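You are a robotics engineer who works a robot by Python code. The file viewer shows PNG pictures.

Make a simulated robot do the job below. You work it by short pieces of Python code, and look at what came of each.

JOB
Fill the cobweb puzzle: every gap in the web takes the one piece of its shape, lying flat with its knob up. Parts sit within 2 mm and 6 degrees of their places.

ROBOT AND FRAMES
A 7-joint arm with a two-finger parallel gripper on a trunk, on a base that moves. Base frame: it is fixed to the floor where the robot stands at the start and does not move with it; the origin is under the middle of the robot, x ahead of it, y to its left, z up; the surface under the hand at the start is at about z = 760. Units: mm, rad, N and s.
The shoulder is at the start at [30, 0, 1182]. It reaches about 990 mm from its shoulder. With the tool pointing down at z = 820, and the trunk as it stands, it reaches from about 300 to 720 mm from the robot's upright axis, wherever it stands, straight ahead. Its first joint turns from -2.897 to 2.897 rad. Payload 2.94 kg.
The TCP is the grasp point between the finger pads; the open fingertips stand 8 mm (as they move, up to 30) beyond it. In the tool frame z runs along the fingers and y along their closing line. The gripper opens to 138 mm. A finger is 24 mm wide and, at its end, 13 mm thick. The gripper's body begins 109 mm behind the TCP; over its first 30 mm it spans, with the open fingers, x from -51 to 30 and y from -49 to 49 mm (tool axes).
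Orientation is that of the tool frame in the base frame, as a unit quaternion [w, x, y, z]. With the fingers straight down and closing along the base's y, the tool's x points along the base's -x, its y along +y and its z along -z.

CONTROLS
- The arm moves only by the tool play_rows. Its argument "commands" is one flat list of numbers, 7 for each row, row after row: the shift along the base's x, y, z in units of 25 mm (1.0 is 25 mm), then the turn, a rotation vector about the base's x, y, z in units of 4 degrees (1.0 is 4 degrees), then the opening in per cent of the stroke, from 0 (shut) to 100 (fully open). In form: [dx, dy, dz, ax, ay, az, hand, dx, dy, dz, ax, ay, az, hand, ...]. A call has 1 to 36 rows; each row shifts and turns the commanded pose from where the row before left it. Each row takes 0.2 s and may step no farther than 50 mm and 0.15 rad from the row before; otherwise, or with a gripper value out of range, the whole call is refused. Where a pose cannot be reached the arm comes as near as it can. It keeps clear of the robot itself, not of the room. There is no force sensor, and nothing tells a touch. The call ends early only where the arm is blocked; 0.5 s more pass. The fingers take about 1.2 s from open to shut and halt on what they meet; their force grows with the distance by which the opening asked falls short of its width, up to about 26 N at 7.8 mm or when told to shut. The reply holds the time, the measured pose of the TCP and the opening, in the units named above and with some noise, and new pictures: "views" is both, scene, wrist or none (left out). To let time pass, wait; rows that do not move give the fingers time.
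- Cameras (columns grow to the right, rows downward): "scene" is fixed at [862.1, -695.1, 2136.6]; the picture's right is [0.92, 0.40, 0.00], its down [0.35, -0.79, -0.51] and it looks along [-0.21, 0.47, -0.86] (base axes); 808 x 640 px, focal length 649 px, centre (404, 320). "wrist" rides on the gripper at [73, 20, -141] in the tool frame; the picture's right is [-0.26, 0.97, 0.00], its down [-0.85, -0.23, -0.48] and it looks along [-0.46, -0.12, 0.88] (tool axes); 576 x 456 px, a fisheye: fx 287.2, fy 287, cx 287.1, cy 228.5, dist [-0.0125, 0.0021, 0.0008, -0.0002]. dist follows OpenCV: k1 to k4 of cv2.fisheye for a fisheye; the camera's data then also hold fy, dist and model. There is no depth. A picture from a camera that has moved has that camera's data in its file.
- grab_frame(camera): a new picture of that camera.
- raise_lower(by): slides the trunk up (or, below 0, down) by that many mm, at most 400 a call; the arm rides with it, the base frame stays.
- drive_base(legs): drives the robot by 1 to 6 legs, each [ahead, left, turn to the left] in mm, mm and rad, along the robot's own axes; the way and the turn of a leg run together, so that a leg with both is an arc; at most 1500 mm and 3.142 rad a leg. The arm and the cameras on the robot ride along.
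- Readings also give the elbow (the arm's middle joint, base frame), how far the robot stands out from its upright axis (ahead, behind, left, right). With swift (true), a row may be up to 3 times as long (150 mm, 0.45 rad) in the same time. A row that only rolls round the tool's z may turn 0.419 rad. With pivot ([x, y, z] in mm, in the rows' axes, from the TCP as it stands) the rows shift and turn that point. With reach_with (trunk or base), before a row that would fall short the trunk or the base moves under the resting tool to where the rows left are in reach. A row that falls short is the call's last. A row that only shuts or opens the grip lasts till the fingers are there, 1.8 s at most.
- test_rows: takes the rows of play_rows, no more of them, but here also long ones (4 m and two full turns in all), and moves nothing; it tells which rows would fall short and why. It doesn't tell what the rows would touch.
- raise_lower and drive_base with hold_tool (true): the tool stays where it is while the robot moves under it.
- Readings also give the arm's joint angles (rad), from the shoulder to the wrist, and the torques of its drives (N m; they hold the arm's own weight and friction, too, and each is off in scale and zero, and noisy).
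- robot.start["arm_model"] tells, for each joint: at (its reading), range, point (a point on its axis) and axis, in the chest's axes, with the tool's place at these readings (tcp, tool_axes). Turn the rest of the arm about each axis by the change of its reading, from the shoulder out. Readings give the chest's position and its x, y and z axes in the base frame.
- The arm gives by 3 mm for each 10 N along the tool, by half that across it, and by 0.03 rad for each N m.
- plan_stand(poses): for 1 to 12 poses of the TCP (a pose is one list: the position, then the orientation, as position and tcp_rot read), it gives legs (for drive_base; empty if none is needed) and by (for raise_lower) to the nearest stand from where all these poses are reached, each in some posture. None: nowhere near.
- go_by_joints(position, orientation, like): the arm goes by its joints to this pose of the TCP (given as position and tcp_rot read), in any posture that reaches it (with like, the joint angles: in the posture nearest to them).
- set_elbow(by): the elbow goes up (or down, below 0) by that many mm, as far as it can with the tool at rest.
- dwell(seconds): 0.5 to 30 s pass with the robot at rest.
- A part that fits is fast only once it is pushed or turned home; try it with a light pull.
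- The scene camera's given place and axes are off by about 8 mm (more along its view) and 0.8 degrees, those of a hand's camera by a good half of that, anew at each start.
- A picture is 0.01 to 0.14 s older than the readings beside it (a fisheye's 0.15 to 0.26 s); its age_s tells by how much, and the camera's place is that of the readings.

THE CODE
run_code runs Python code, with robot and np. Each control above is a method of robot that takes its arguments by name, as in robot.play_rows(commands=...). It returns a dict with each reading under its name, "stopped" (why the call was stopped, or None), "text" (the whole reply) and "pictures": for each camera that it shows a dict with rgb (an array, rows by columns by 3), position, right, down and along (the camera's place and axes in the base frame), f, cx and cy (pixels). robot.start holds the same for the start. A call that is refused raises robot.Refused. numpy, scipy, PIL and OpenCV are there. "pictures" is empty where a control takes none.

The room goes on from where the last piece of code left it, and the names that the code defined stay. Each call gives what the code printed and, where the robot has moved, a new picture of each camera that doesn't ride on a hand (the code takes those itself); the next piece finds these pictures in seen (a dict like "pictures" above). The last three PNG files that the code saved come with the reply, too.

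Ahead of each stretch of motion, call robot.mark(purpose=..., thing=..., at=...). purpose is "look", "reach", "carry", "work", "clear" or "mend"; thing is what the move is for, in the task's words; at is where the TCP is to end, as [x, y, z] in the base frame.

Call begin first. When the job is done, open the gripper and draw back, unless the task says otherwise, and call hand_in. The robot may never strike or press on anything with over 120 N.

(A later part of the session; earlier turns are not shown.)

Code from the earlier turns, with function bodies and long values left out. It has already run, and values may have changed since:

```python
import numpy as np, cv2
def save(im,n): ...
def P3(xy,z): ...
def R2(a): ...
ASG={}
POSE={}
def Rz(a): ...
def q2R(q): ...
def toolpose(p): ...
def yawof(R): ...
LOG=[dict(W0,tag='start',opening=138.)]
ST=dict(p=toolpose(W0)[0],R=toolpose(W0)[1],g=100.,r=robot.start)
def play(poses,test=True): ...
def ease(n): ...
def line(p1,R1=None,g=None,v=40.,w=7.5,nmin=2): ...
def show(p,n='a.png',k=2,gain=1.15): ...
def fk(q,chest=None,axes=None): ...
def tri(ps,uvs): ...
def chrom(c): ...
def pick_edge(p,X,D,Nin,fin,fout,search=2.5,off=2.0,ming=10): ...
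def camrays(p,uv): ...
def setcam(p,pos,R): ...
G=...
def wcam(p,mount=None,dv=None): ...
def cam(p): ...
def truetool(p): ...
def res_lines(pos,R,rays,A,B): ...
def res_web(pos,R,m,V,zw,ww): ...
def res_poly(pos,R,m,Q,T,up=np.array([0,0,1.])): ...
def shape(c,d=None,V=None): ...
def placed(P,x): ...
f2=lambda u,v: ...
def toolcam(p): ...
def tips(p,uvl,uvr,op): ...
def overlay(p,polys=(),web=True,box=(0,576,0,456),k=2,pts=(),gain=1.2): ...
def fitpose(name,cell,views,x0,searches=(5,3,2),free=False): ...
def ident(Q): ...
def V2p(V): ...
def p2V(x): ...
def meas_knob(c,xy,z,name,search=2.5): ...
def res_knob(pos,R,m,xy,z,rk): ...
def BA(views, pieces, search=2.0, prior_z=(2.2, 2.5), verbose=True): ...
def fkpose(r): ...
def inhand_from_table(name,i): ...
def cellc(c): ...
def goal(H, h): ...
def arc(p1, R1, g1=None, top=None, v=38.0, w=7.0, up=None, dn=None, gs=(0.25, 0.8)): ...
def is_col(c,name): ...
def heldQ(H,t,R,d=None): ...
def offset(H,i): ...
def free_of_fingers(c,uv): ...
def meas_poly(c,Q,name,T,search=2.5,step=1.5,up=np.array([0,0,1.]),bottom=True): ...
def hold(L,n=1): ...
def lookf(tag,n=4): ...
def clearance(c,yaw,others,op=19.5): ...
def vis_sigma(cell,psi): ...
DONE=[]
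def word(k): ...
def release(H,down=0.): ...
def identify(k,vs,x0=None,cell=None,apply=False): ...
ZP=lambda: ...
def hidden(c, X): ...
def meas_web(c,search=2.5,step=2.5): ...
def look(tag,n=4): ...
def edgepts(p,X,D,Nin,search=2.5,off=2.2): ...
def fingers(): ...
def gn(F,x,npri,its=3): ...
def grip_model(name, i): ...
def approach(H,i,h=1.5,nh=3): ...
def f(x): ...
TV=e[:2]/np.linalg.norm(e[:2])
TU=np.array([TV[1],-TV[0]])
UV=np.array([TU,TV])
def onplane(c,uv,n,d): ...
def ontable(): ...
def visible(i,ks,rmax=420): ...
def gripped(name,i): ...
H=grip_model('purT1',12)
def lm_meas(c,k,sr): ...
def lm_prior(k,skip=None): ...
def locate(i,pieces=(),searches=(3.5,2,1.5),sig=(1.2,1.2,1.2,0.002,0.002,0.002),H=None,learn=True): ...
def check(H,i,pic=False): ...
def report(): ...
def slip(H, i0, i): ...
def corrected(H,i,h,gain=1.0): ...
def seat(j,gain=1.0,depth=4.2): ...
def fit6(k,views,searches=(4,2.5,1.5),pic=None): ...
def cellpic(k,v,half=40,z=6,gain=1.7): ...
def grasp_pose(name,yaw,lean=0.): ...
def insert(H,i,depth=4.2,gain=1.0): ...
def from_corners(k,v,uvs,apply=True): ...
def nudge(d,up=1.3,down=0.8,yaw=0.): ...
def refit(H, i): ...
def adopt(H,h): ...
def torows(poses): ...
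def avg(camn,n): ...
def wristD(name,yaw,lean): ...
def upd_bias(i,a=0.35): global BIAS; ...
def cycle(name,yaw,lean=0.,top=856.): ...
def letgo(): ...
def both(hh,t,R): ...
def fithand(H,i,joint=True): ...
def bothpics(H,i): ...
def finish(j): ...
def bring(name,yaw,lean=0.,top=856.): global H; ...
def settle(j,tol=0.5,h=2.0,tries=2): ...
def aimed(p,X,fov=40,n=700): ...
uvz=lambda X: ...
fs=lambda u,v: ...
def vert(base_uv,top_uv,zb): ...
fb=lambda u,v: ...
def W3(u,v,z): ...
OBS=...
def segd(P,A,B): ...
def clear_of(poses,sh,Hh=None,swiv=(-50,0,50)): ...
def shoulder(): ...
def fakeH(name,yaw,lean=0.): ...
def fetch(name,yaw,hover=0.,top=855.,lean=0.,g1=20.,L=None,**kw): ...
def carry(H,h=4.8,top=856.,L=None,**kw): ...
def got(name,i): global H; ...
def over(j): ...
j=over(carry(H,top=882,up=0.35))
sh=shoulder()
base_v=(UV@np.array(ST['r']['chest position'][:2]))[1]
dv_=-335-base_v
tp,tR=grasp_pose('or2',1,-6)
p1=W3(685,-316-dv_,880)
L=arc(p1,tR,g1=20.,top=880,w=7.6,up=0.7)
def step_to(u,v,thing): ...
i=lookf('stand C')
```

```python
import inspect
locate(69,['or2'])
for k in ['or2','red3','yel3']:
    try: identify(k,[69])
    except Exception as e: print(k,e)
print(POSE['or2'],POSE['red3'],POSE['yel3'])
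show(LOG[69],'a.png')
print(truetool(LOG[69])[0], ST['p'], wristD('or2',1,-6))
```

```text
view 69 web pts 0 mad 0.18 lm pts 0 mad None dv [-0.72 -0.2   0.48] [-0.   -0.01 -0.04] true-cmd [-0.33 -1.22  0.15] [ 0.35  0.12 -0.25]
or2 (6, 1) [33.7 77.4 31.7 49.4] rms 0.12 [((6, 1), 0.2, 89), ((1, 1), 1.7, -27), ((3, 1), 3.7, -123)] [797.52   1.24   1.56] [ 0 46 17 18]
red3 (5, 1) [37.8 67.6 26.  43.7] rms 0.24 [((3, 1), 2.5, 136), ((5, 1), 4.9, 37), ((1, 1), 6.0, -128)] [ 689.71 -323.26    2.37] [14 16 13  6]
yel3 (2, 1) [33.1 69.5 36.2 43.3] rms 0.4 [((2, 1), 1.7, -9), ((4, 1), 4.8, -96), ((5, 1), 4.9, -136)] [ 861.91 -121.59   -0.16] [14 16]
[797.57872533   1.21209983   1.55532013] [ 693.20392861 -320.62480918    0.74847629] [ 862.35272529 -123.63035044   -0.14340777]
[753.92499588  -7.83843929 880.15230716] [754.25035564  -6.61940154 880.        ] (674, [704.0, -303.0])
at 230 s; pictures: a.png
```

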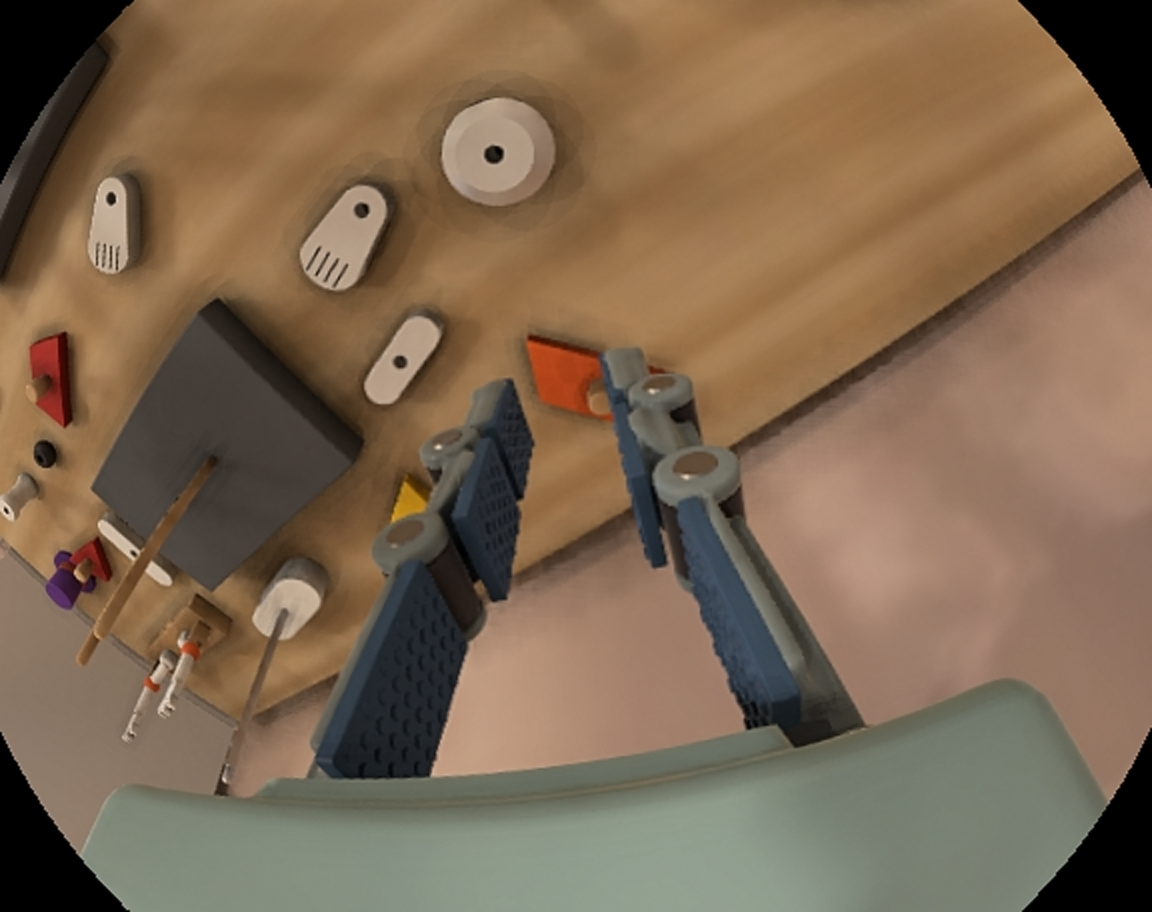

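```python
print({k:ASG[k] for k in ASG}); print(DONE)
others=[ASG[k] for k in DONE]
for psi in range(-120,-50,8): print(psi, round(clearance((6,1),psi,others),1))
print(cellc((6,1)), UV@cellc((6,1)))
```

```text
{'purT1': (5, 0), 'yel1': (4, 1), 'orT1': (4, 0), 'grn1': (1, 1), 'grn2': (5, 2), 'purT2': (3, 0), 'pur1': (4, 2), 'red1': (0, 2), 'grn3': (3, 2), 'pur2': (0, 1), 'red2': (3, 1), 'orT2': (2, 0), 'grnT': (6, 0), 'yel2': (6, 2), 'or1': (1, 2), 'pur3': (2, 2), 'or2': (6, 1), 'yel3': (2, 1), 'red3': (5, 1), 'redT': (1, 0), 'yelT': (0, 0)}
['red1', 'purT2', 'purT1', 'or1', 'grn3', 'pur1', 'yel1', 'yel2', 'pur2', 'grn1', 'grnT', 'grn2', 'red2', 'orT1', 'orT2', 'pur3']
-120 16.6
-112 16.0
-104 14.8
-96 13.0
-88 10.6
-80 7.6
-72 4.8
-64 3.1
-56 3.1
[463.63163081 279.96307262] [536.52113533  74.01812252]
at 230 s; pictures: none, as the robot has not moved
```

```python
def dry(name,yaw,lean,top1,top2,up=None,dn=None,L2=None):
    sv=dict(ST)
    try:
        tp,tR=grasp_pose(name,yaw,lean); Hf=fakeH(name,yaw,lean)
        La=arc(tp,tR,top=max(top1,ST['p'][2]),w=7.6); clear_of(La,shoulder())
        ST['p'],ST['R']=tp,tR
        gp,gR=goal(Hf,4.8); Lb=arc(gp,gR,top=top2,w=7.6,up=up,dn=dn) if L2 is None else L2(gp,gR); clear_of(Lb,shoulder(),Hf)
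        ST.update(sv)
        A=La[1::2]+[La[-1]]+Lb[1::2]+[Lb[-1]]
        print(len(La),len(Lb),len(A),'place yaw',round(yawof(gR),1)); print(robot.test_rows(commands=torows(A[:36]))['text'])
    finally: ST.update(sv)
dry('or2',1,-6,880,882,up=0.35)
```

```text
[(40, 'back wall', 'hand', 6), (59, 'fig L hand', 'arm50', 6), (76, 'skull', 'hand', 6), (85, 'figure', 'arm50', 6), (109, 'fig L arm', 'arm50', 6), (110, 'fig R hand', 'arm50', 6)]
[(40, 'back wall', 'hand', 3), (49, 'skull', 'piece', 6), (61, 'fig L hand', 'arm50', 0), (83, 'bone', 'piece', 8), (87, 'figure', 'arm50', 0), (111, 'fig R hand', 'arm50', 0)]
7 23 16 place yaw -88.1
every row is in reach
at 230 s; pictures: scene
```

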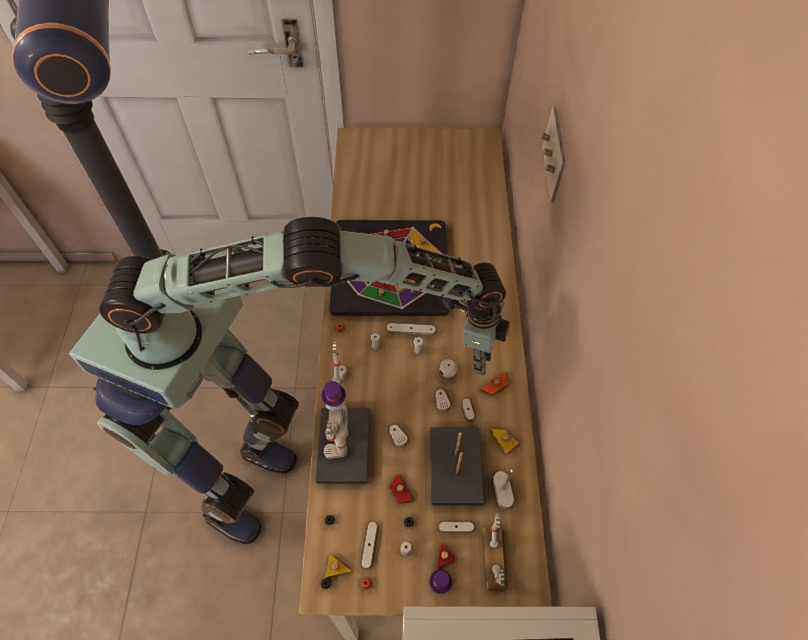

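```python
BIAS=np.array([0.0,-1.1,0.])
i=fetch('or2',1,lean=-6,top=880)
got('or2',i); save(H['pic'],'a.png')
```

```text
[(39, 'back wall', 'hand', 2), (58, 'fig L hand', 'arm50', 6), (76, 'skull', 'hand', 6), (85, 'figure', 'arm50', 6), (109, 'fig L arm', 'arm50', 6), (111, 'fig R hand', 'arm50', 6)]
rows 11 clock 232.4 pos [795.5, -0.7, 802.0] open 12.8 q [-0.34, 1.325, 0.26, 0.853, -0.367, 0.904, 0.613] stopped None
70 grip or2 tool [794.82   0.22 801.57] -cmd [-0.2  -1.5  -1.35] rot-cmd [ 0.23  0.15 -0.03] read-cmd [ 0.5 -2.4 -0.9] open 12.8
view 70 web pts 0 mad None lm pts 0 mad None dv [0. 0. 0.] [0. 0. 0.] true-cmd [-0.2  -1.5  -1.35] [ 0.23  0.15 -0.03]
in hand [ 0.82  0.58 29.62] moved [-0.57 -0.26] 0.48 mad 0.12 [  7 103  26   3]
at 232 s; pictures: scene, b.png, a.png
```

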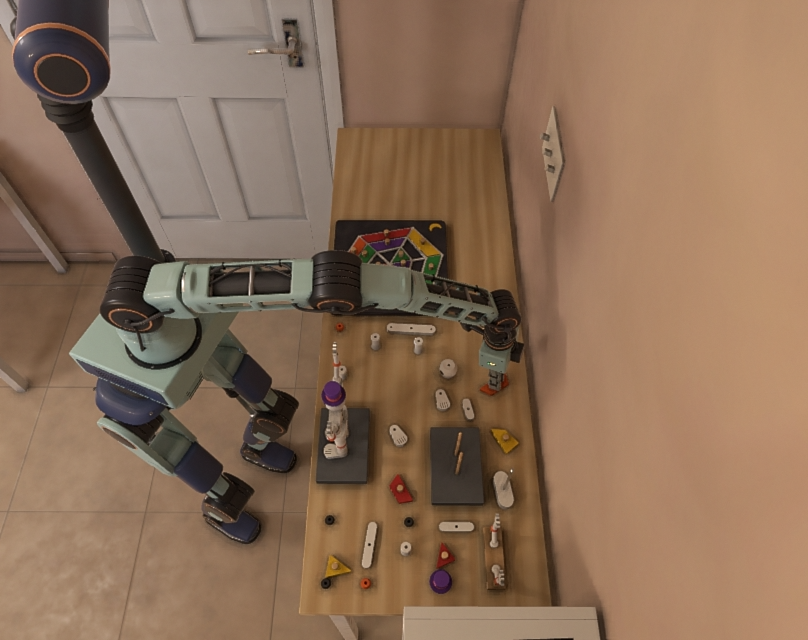

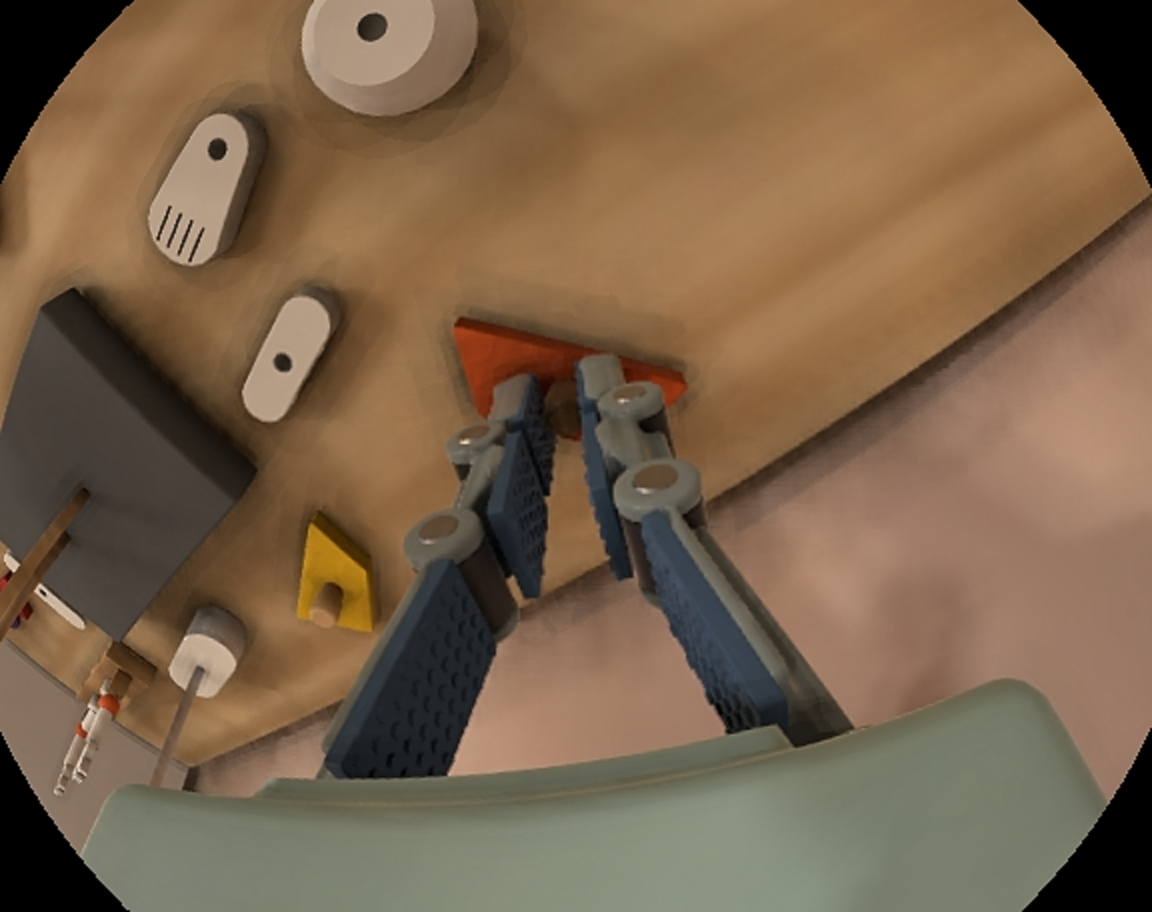

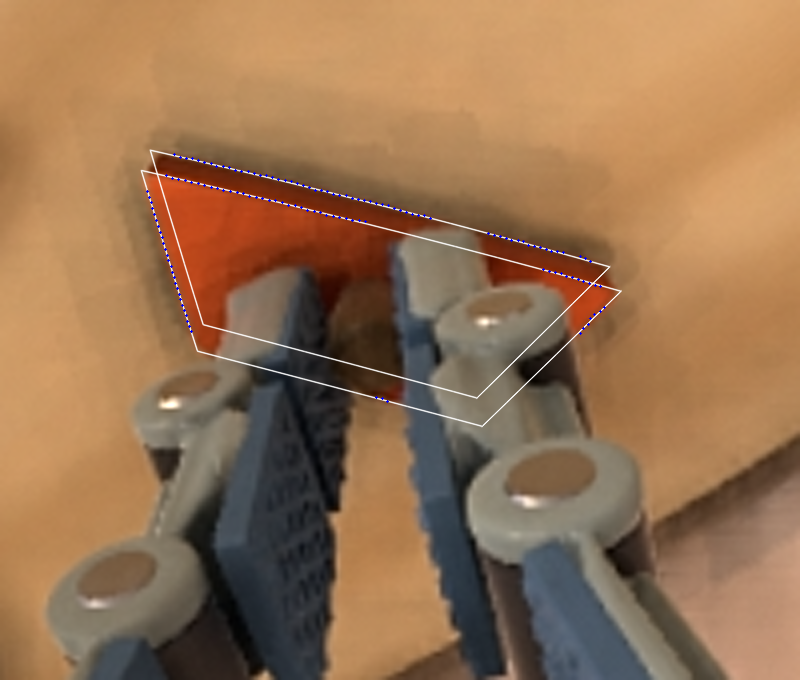

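```python
Qy=identify('yel3',[70])
j=over(carry(H,top=882,up=0.35))
```

```text
yel3 (2, 1) [32.1 65.5 38.3 41.8] rms 0.13 [((2, 1), 0.2, -11), ((4, 1), 4.6, -98), ((5, 1), 5.2, -138)] [ 860.44 -120.3    -0.19] [34 40 11 25]
[(39, 'back wall', 'hand', 0), (50, 'skull', 'piece', 6), (61, 'fig L hand', 'arm50', 0), (83, 'bone', 'piece', 8), (87, 'figure', 'arm50', 0), (111, 'fig L arm', 'arm50', 0)]
rows 26 clock 237.7 pos [463.9, 282.2, 822.2] open 12.8 q [-1.136, 1.292, -0.065, 0.831, 0.016, 1.105, 2.676] stopped None
71 over or2 tool [461.1  282.73 822.24] -cmd [-1.81 -0.6  -0.36] rot-cmd [ 0.38 -0.17 -0.28] read-cmd [ 1.  -1.1 -0.4] open 12.8
view 71 web pts 240 mad 0.13 lm pts 682 mad 0.32 dv [ 0.54 -0.99  0.29] [ 0.02 -0.09  0.06] true-cmd [-1.27 -1.59 -0.07] [ 0.4  -0.26 -0.22]
hand: shift [ 0.01 -0.    0.01] turn [ 0.03 -0.02 -0.01] mad now 0.29 [6]
underside off gap [-1.05 -0.14  4.72] turn [ 0.43 -0.28 -0.22] worst edge 1.05
at 238 s; pictures: scene, a.png, c.png
```

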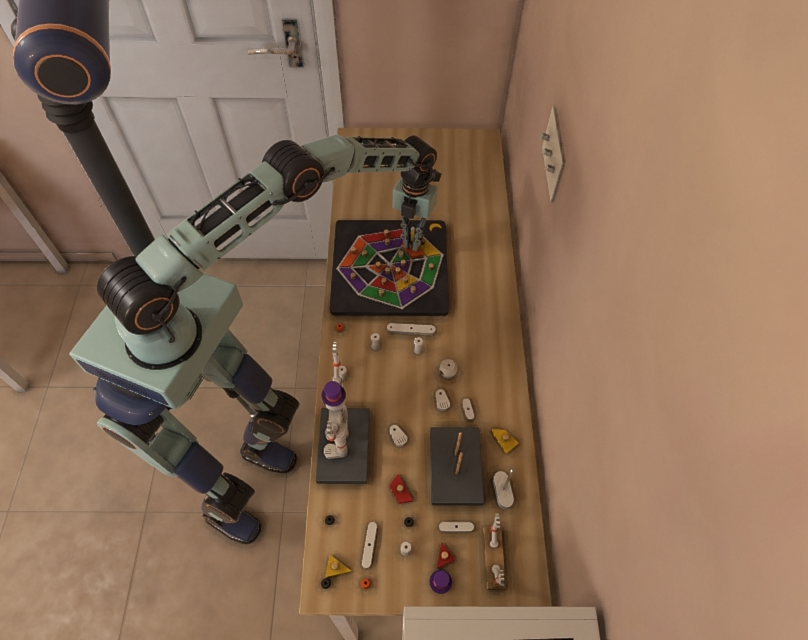

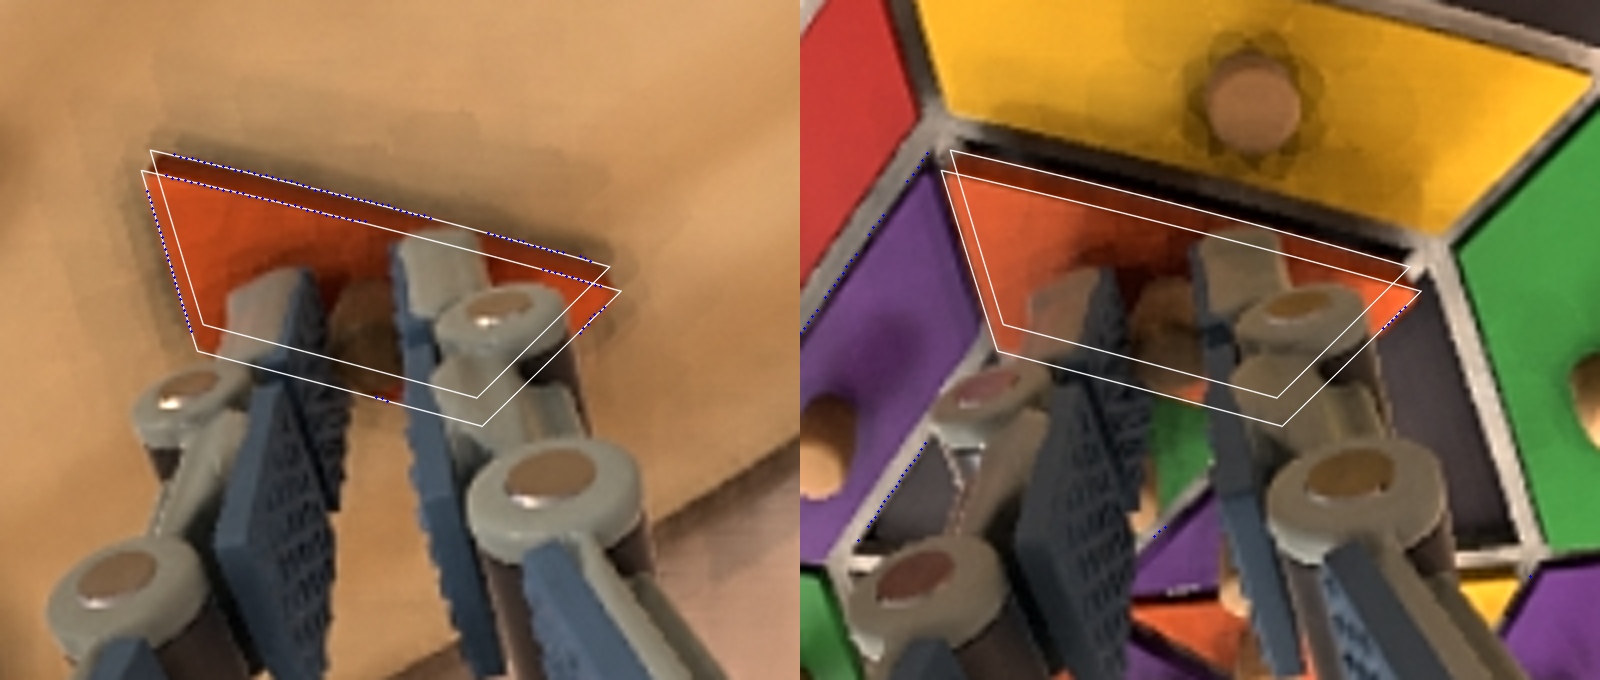

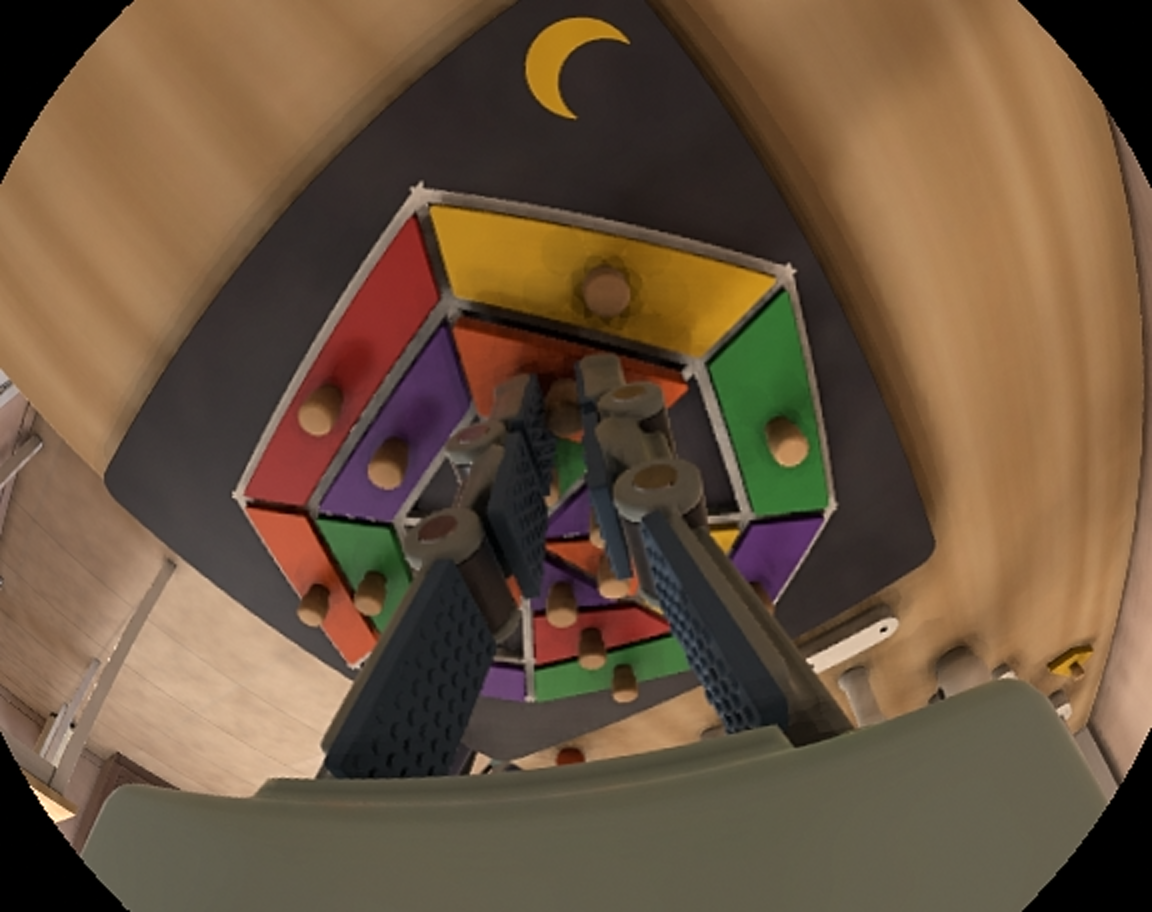

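```python
j=finish(j); print(LOG[j].get('torq'), ST['r']['joint torques'])
```

```text
underside off gap [-1.05 -0.14  4.72] turn [ 0.43 -0.28 -0.22] worst edge 1.05
rows 5 clock 238.8 pos [463.8, 281.6, 819.8] open 12.8 q [-1.138, 1.304, -0.068, 0.812, 0.012, 1.115, 2.677] stopped None
72 low or2 tool [463.61 281.33 819.97] -cmd [-0.13 -2.27  0.1 ] rot-cmd [ 0.02 -0.48 -0.25] read-cmd [ 0.1 -2.  -0.1] open 12.8
view 72 web pts 217 mad 0.12 lm pts 694 mad 0.3 dv [-0.32 -0.29 -0.28] [ 0.1  -0.1  -0.06] true-cmd [-0.45 -2.57 -0.18] [ 0.12 -0.58 -0.31]
hand: shift [ 0.01 -0.    0.01] turn [ 0.03 -0.02 -0.01] mad now 0.34 [6 0 1]
underside off gap [ 0.71 -1.19  1.91] turn [-0.08 -0.46 -0.2 ] worst edge 1.48
rows 5 clock 239.9 pos [462.9, 283.4, 818.3] open 12.8 q [-1.134, 1.319, -0.066, 0.784, 0.016, 1.134, 2.676] stopped None
73 low or2 tool [462.67 282.67 818.73] -cmd [-0.67 -1.8  -0.65] rot-cmd [-0.09 -0.3  -0.43] read-cmd [-0.4 -1.1 -1.1] open 12.8
view 73 web pts 236 mad 0.12 lm pts 677 mad 0.28 dv [-0.08 -0.13 -0.2 ] [ 0.   -0.08 -0.  ] true-cmd [-0.75 -1.93 -0.84] [-0.09 -0.37 -0.43]
hand: shift [ 0.01 -0.01  0.01] turn [ 0.02 -0.02 -0.01] mad now 0.29 [6 0 3]
underside off gap [-0.31  0.2   0.74] turn [-0.25  0.01 -0.23] worst edge 0.32
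rows 5 clock 241.0 pos [461.9, 281.6, 814.9] open 12.8 q [-1.134, 1.319, -0.065, 0.794, 0.016, 1.119, 2.669] stopped None
74 in or2 tool [463.22 281.64 814.51] -cmd [-0.3  -2.65  0.08] rot-cmd [ 0.04 -0.33 -0.11] read-cmd [-1.6 -2.7  0.5] open 12.8
view 74 web pts 215 mad 0.13 lm pts 685 mad 0.27 dv [-0.51  1.08  0.74] [ 0.02 -0.02 -0.06] true-cmd [-0.82 -1.57  0.82] [ 0.07 -0.36 -0.17]
hand: shift [ 0.01 -0.    0.  ] turn [ 0.03 -0.02 -0.01] mad now 0.21 [6 0 5 1]
underside off gap [-0.18  0.57 -2.54] turn [0.03 0.02 0.15] worst edge 0.51
[0.19, -18.65, -0.16, -9.58, 0.14, 0.38, -0.03] [-0.4, -18.97, -0.47, -8.77, -0.02, 0.27, 0.01]
None [0.19, -18.65, -0.16, -9.58, 0.14, 0.38, -0.03]
at 241 s; pictures: scene, a.png
```

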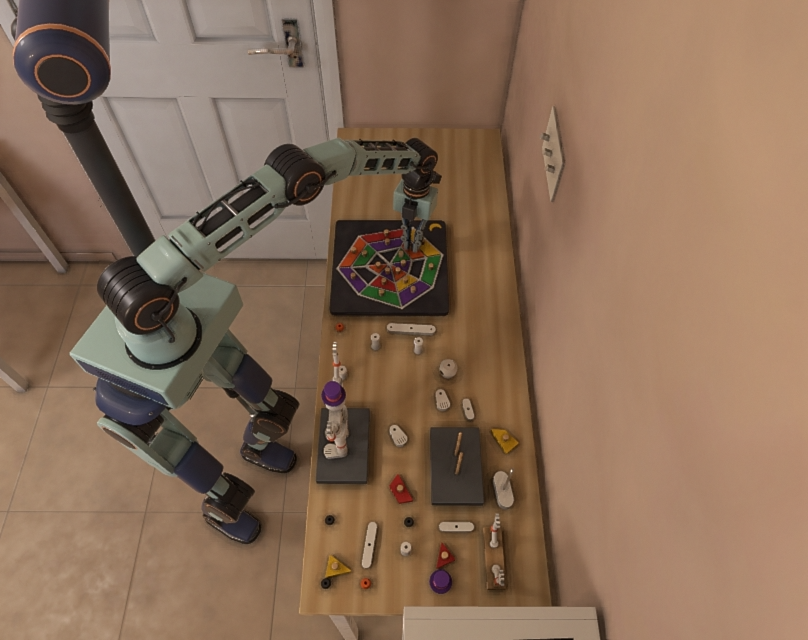

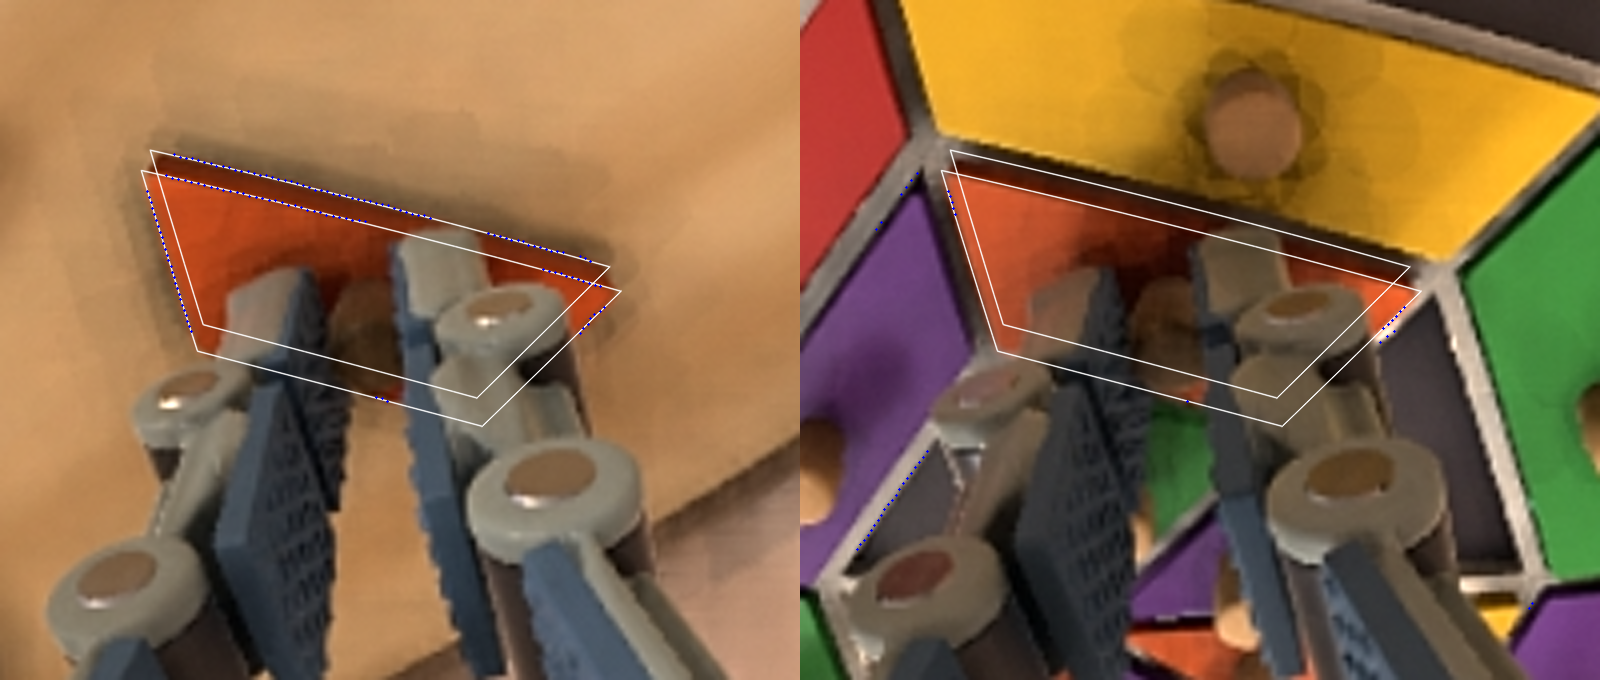

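```python
print(POSE['yel3']); Qy=identify('yel3',[70],apply=True); print(POSE['yel3'],UV@POSE['yel3'][:2])
x,so,ms=fitpose('yel3',(2,1),[70],POSE['yel3'],(2,1.5)); print(x,np.std(so.fun))
others=[ASG[k] for k in DONE]+[(6,1)]
th=np.degrees(POSE['yel3'][2])
for yaw in range(-40,70,10): print(yaw, round(yaw-th), round(clearance((2,1),yaw-th,others),1), np.round(vis_sigma('yel3',yaw),2) if 0 else '', [wristD('yel3',yaw,l) for l in (0,-6,-9)])
print(OBS)
```

```text
[ 862.35272529 -123.63035044   -0.14340777]
yel3 (2, 1) [32.1 65.5 38.3 41.8] rms 0.13 [((2, 1), 0.2, -11), ((4, 1), 4.6, -98), ((5, 1), 5.2, -138)] [ 860.44 -120.3    -0.19] [34 40 11 25]
[ 860.43995662 -120.30402098   -0.18683713] [ 742.91277041 -450.45598228]
[ 860.46737183 -120.32521522   -0.18945282] 0.1447880754470467
-40 -29 5.3  [(720, [742.0, -450.0]), (703, [728.0, -423.0]), (695, [722.0, -409.0])]
-30 -19 3.9  [(720, [742.0, -450.0]), (698, [724.0, -426.0]), (688, [715.0, -414.0])]
-20 -9 2.8  [(720, [742.0, -451.0]), (695, [720.0, -430.0]), (683, [709.0, -419.0])]
-10 1 4.5  [(720, [742.0, -451.0]), (692, [717.0, -434.0]), (679, [704.0, -426.0])]
0 11 8.0  [(720, [742.0, -451.0]), (691, [714.0, -439.0]), (676, [700.0, -433.0])]
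10 21 11.6  [(720, [742.0, -451.0]), (690, [713.0, -444.0]), (675, [698.0, -440.0])]
20 31 14.2  [(720, [742.0, -451.0]), (690, [712.0, -449.0]), (675, [697.0, -448.0])]
30 41 15.9  [(720, [743.0, -451.0]), (691, [712.0, -455.0]), (677, [697.0, -456.0])]
40 51 16.5  [(720, [743.0, -451.0]), (693, [713.0, -460.0]), (680, [699.0, -464.0])]
50 61 16.1  [(720, [743.0, -451.0]), (696, [715.0, -465.0]), (684, [702.0, -472.0])]
60 71 14.6  [(720, [743.0, -451.0]), (700, [718.0, -469.0]), (690, [706.0, -479.0])]
[('figure', array([ 533.97227998, -272.1830344 ,  790.        ]), array([ 533.97227998, -272.1830344 , 1030.        ]), 32), ('fig L arm', array([ 522.64358388, -243.3098523 ,  990.        ]), array([ 507.63070975, -208.40120566, 1017.        ]), 14), ('fig L hand', array([ 507.63070975, -208.40120566, 1017.        ]), array([ 499.72919705, -190.02823374, 1070.        ]), 16), ('fig R arm', array([ 546.34812199, -298.42876804,  990.        ]), array([ 569.26250883, -351.7103866 , 1017.        ]), 14), ('fig R hand', array([ 569.26250883, -351.7103866 , 1017.        ]), array([ 569.26250883, -351.7103866 , 1072.        ]), 18), ('legs', array([ 518.32650287, -256.05201897,  785.        ]), array([ 540.05566281, -306.57769174,  785.        ]), 30), ('peg', array([ 774.56804938, -201.36865913,  780.        ]), array([ 774.56804938, -201.36865913,  905.        ]), 6), ('peg', array([ 792.07987465, -239.55682452,  780.        ]), array([ 792.07987465, -239.55682452,  905.        ]), 6), ('pin', array([ 897.64388413, -234.43433468,  780.        ]), array([ 897.64388413, -234.43433468,  900.        ]), 6), ('arm1', array([ 915.12304866, -351.01254366,  780.        ]), array([ 901.69047707, -319.7784914 ,  885.        ]), 14), ('arm2', array([ 935.52890071, -393.39887639,  780.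        ]), array([ 952.91222865, -433.8194146 ,  885.        ]), 14), ('hat', array([ 841.72699759, -458.77626522,  765.        ]), array([ 841.72699759, -458.77626522,  786.        ]), 15), ('bone', array([494.7870326, -19.073342 , 765.       ]), array([494.7870326, -19.073342 , 805.       ]), 10), ('bone', array([594.27724291,  12.8280381 , 765.        ]), array([594.27724291,  12.8280381 , 805.        ]), 10), ('bone', array([ 754.50720905, -433.14994113,  765.        ]), array([ 754.50720905, -433.14994113,  803.        ]), 10), ('bone', array([ 462.86824931, -114.44205424,  765.        ]), array([ 462.86824931, -114.44205424,  803.        ]), 10), ('skull', array([682.28718272, -14.63558319, 783.        ]), array([682.28718272, -14.63558319, 784.        ]), 24)]
at 241 s; pictures: none, as the robot has not moved
```

```python
POSE['yel3']=x
for yaw,lean in [(0,-7),(10,-7),(20,-7)]:
    print(yaw,lean,vis_sigma((2,1),yaw-th)); dry('yel3',yaw,lean,885,885,up=0.35)
```

```text
0 -7 (np.float64(0.2694509730505013), 66)
[(32, 'back wall', 'hand', 26), (50, 'peg', 'hand', 26), (54, 'fig L hand', 'arm-50', 26), (55, 'skull', 'hand', 15), (64, 'fig R hand', 'arm50', 26), (64, 'pin', 'hand', 26)]
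[(29, 'bone', 'piece', 15), (32, 'back wall', 'hand', 3), (35, 'skull', 'piece', 10), (51, 'peg', 'hand', 0), (56, 'fig L hand', 'arm-50', 0), (65, 'fig R hand', 'arm50', 0)]
27 27 28 place yaw 10.9
every row is in reach
10 -7 (np.float64(0.25162741791490184), 68)
[(36, 'back wall', 'hand', 23), (51, 'peg', 'hand', 26), (54, 'fig L hand', 'arm-50', 26), (55, 'skull', 'hand', 15), (62, 'fig R hand', 'arm50', 26), (65, 'pin', 'hand', 26)]
[(29, 'bone', 'piece', 15), (35, 'skull', 'piece', 10), (36, 'back wall', 'hand', 0), (52, 'peg', 'hand', 0), (56, 'fig L hand', 'arm-50', 0), (64, 'fig R hand', 'arm50', 0)]
27 27 28 place yaw 20.9
every row is in reach
20 -7 (np.float64(0.16069015843803122), 71)
[(41, 'back wall', 'hand', 23), (49, 'peg', 'hand', 26), (52, 'fig L hand', 'arm-50', 26), (56, 'skull', 'hand', 15), (61, 'fig R hand', 'arm50', 26), (65, 'pin', 'hand', 26)]
[(29, 'bone', 'piece', 15), (35, 'skull', 'piece', 10), (41, 'back wall', 'hand', 0), (51, 'peg', 'hand', 0), (55, 'fig L hand', 'arm-50', 0), (62, 'fig R hand', 'arm50', 0)]
27 27 28 place yaw 30.9
every row is in reach
at 241 s; pictures: scene
```

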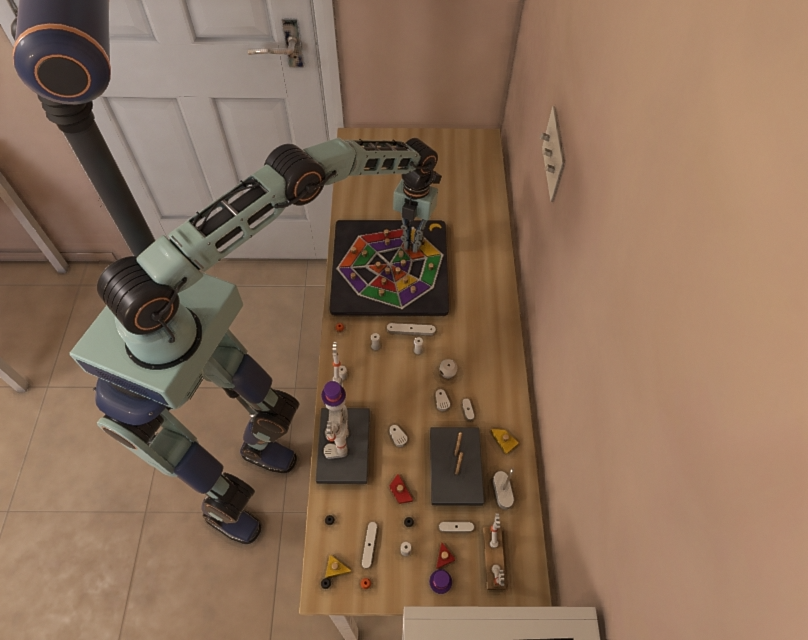

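```python
letgo()
i=fetch('yel3',20,lean=-7,top=880,up=0.45)
got('yel3',i); save(H['pic'],'a.png')
```

```text
underside off gap [-0.18  0.57 -2.54] turn [0.03 0.02 0.15] worst edge 0.51
rows 2 clock 241.5 pos [462.3, 282.5, 812.9] open 12.8 q [-1.133, 1.325, -0.063, 0.787, 0.016, 1.121, 2.669] stopped None
rows 1 clock 242.1 pos [463.7, 283.2, 811.3] open 18.7 q [-1.133, 1.326, -0.063, 0.787, 0.016, 1.121, 2.669] stopped None
[(40, 'back wall', 'hand', 23), (51, 'peg', 'hand', 26), (51, 'skull', 'hand', 15), (52, 'fig L hand', 'arm-50', 26), (61, 'fig R hand', 'arm50', 26), (66, 'figure', 'arm50', 26)]
rows 31 clock 249.0 pos [858.3, -122.6, 802.3] open 12.8 q [-0.099, 1.386, 0.361, 0.74, -0.408, 0.948, 0.045] stopped None
75 grip yel3 tool [ 859.33 -123.69  803.33] -cmd [ 1.04 -3.14  0.25] rot-cmd [ 0.14  0.32 -0.06] read-cmd [ 0.  -2.1 -0.8] open 12.8
view 75 web pts 0 mad None lm pts 0 mad None dv [0. 0. 0.] [0. 0. 0.] true-cmd [ 1.04 -3.14  0.25] [ 0.14  0.32 -0.06]
in hand [ 0.99  0.5  31.41] moved [ 1.19 -1.84] 0.14 mad 0.15 [24 72  3  1]
at 249 s; pictures: scene, b.png, a.png
```

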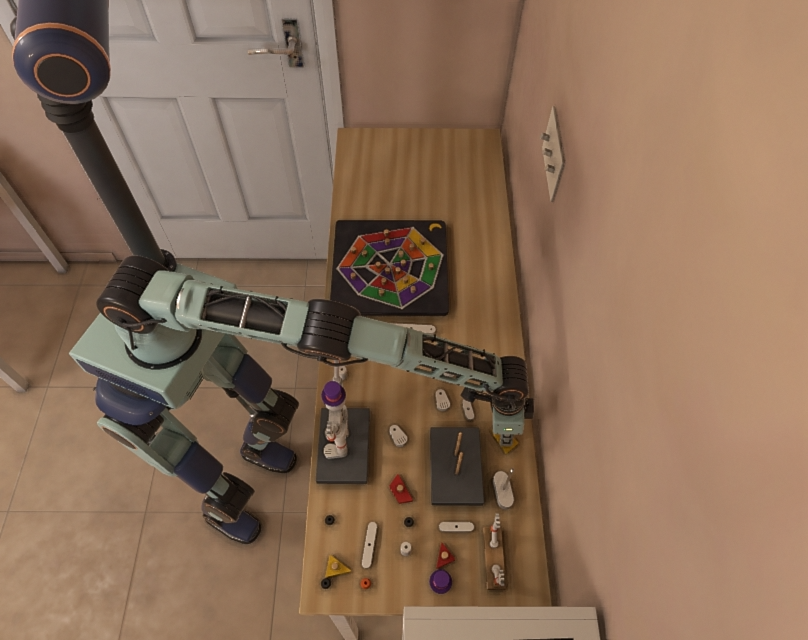

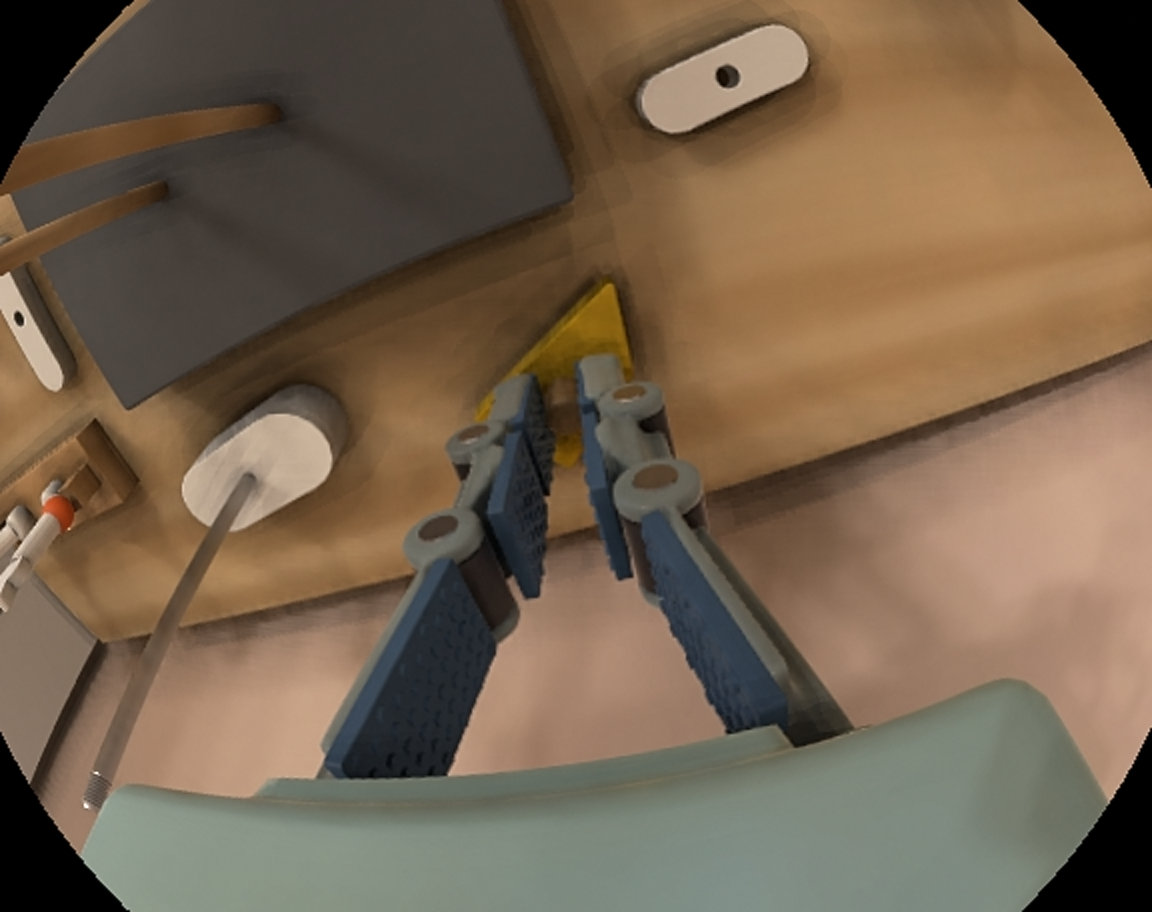

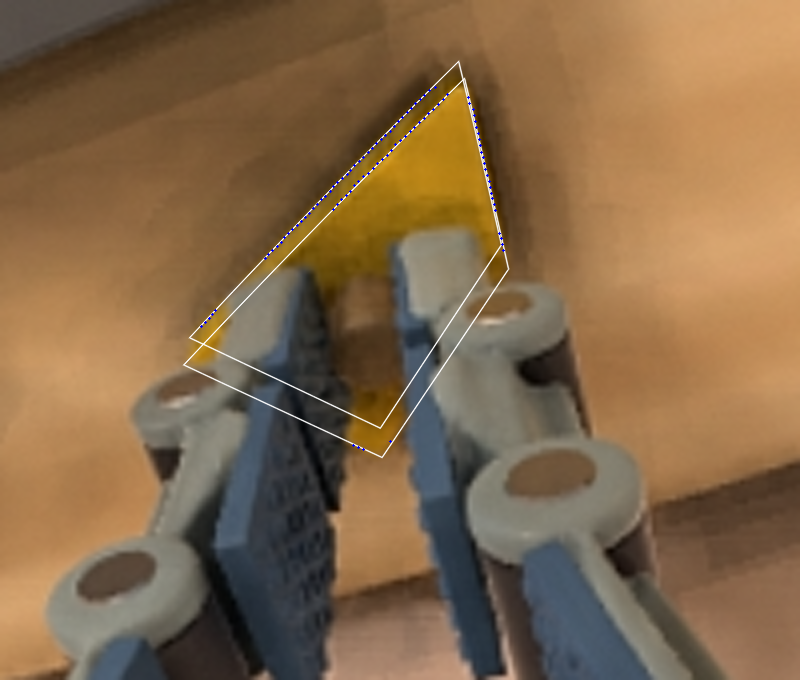

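```python
j=over(carry(H,top=885,up=0.35))
```

```text
[(29, 'bone', 'piece', 15), (35, 'skull', 'piece', 10), (40, 'back wall', 'hand', 0), (53, 'peg', 'hand', 0), (55, 'fig L hand', 'arm-50', 0), (63, 'fig R hand', 'arm50', 0)]
rows 30 clock 255.1 pos [382.7, 157.5, 822.9] open 12.8 q [-0.998, 0.855, 0.197, 1.847, -0.552, 0.4, 1.112] stopped None
76 over yel3 tool [382.6  158.33 824.01] -cmd [-0.16 -2.53 -0.36] rot-cmd [ 0.32  0.25 -0.24] read-cmd [-0.1 -3.4 -1.5] open 12.8
view 76 web pts 135 mad 0.12 lm pts 1103 mad 0.21 dv [ 0.19 -1.14  0.1 ] [ 0.04 -0.06 -0.02] true-cmd [ 0.02 -3.67 -0.26] [ 0.35  0.19 -0.26]
hand: shift [ 0.02 -0.02  0.01] turn [ 0.03 -0.05 -0.04] mad now 0.21 [26  0  3  1]
underside off gap [ 0.04 -1.77  4.55] turn [ 0.38  0.14 -0.3 ] worst edge 1.7
at 255 s; pictures: scene, a.png, c.png
```

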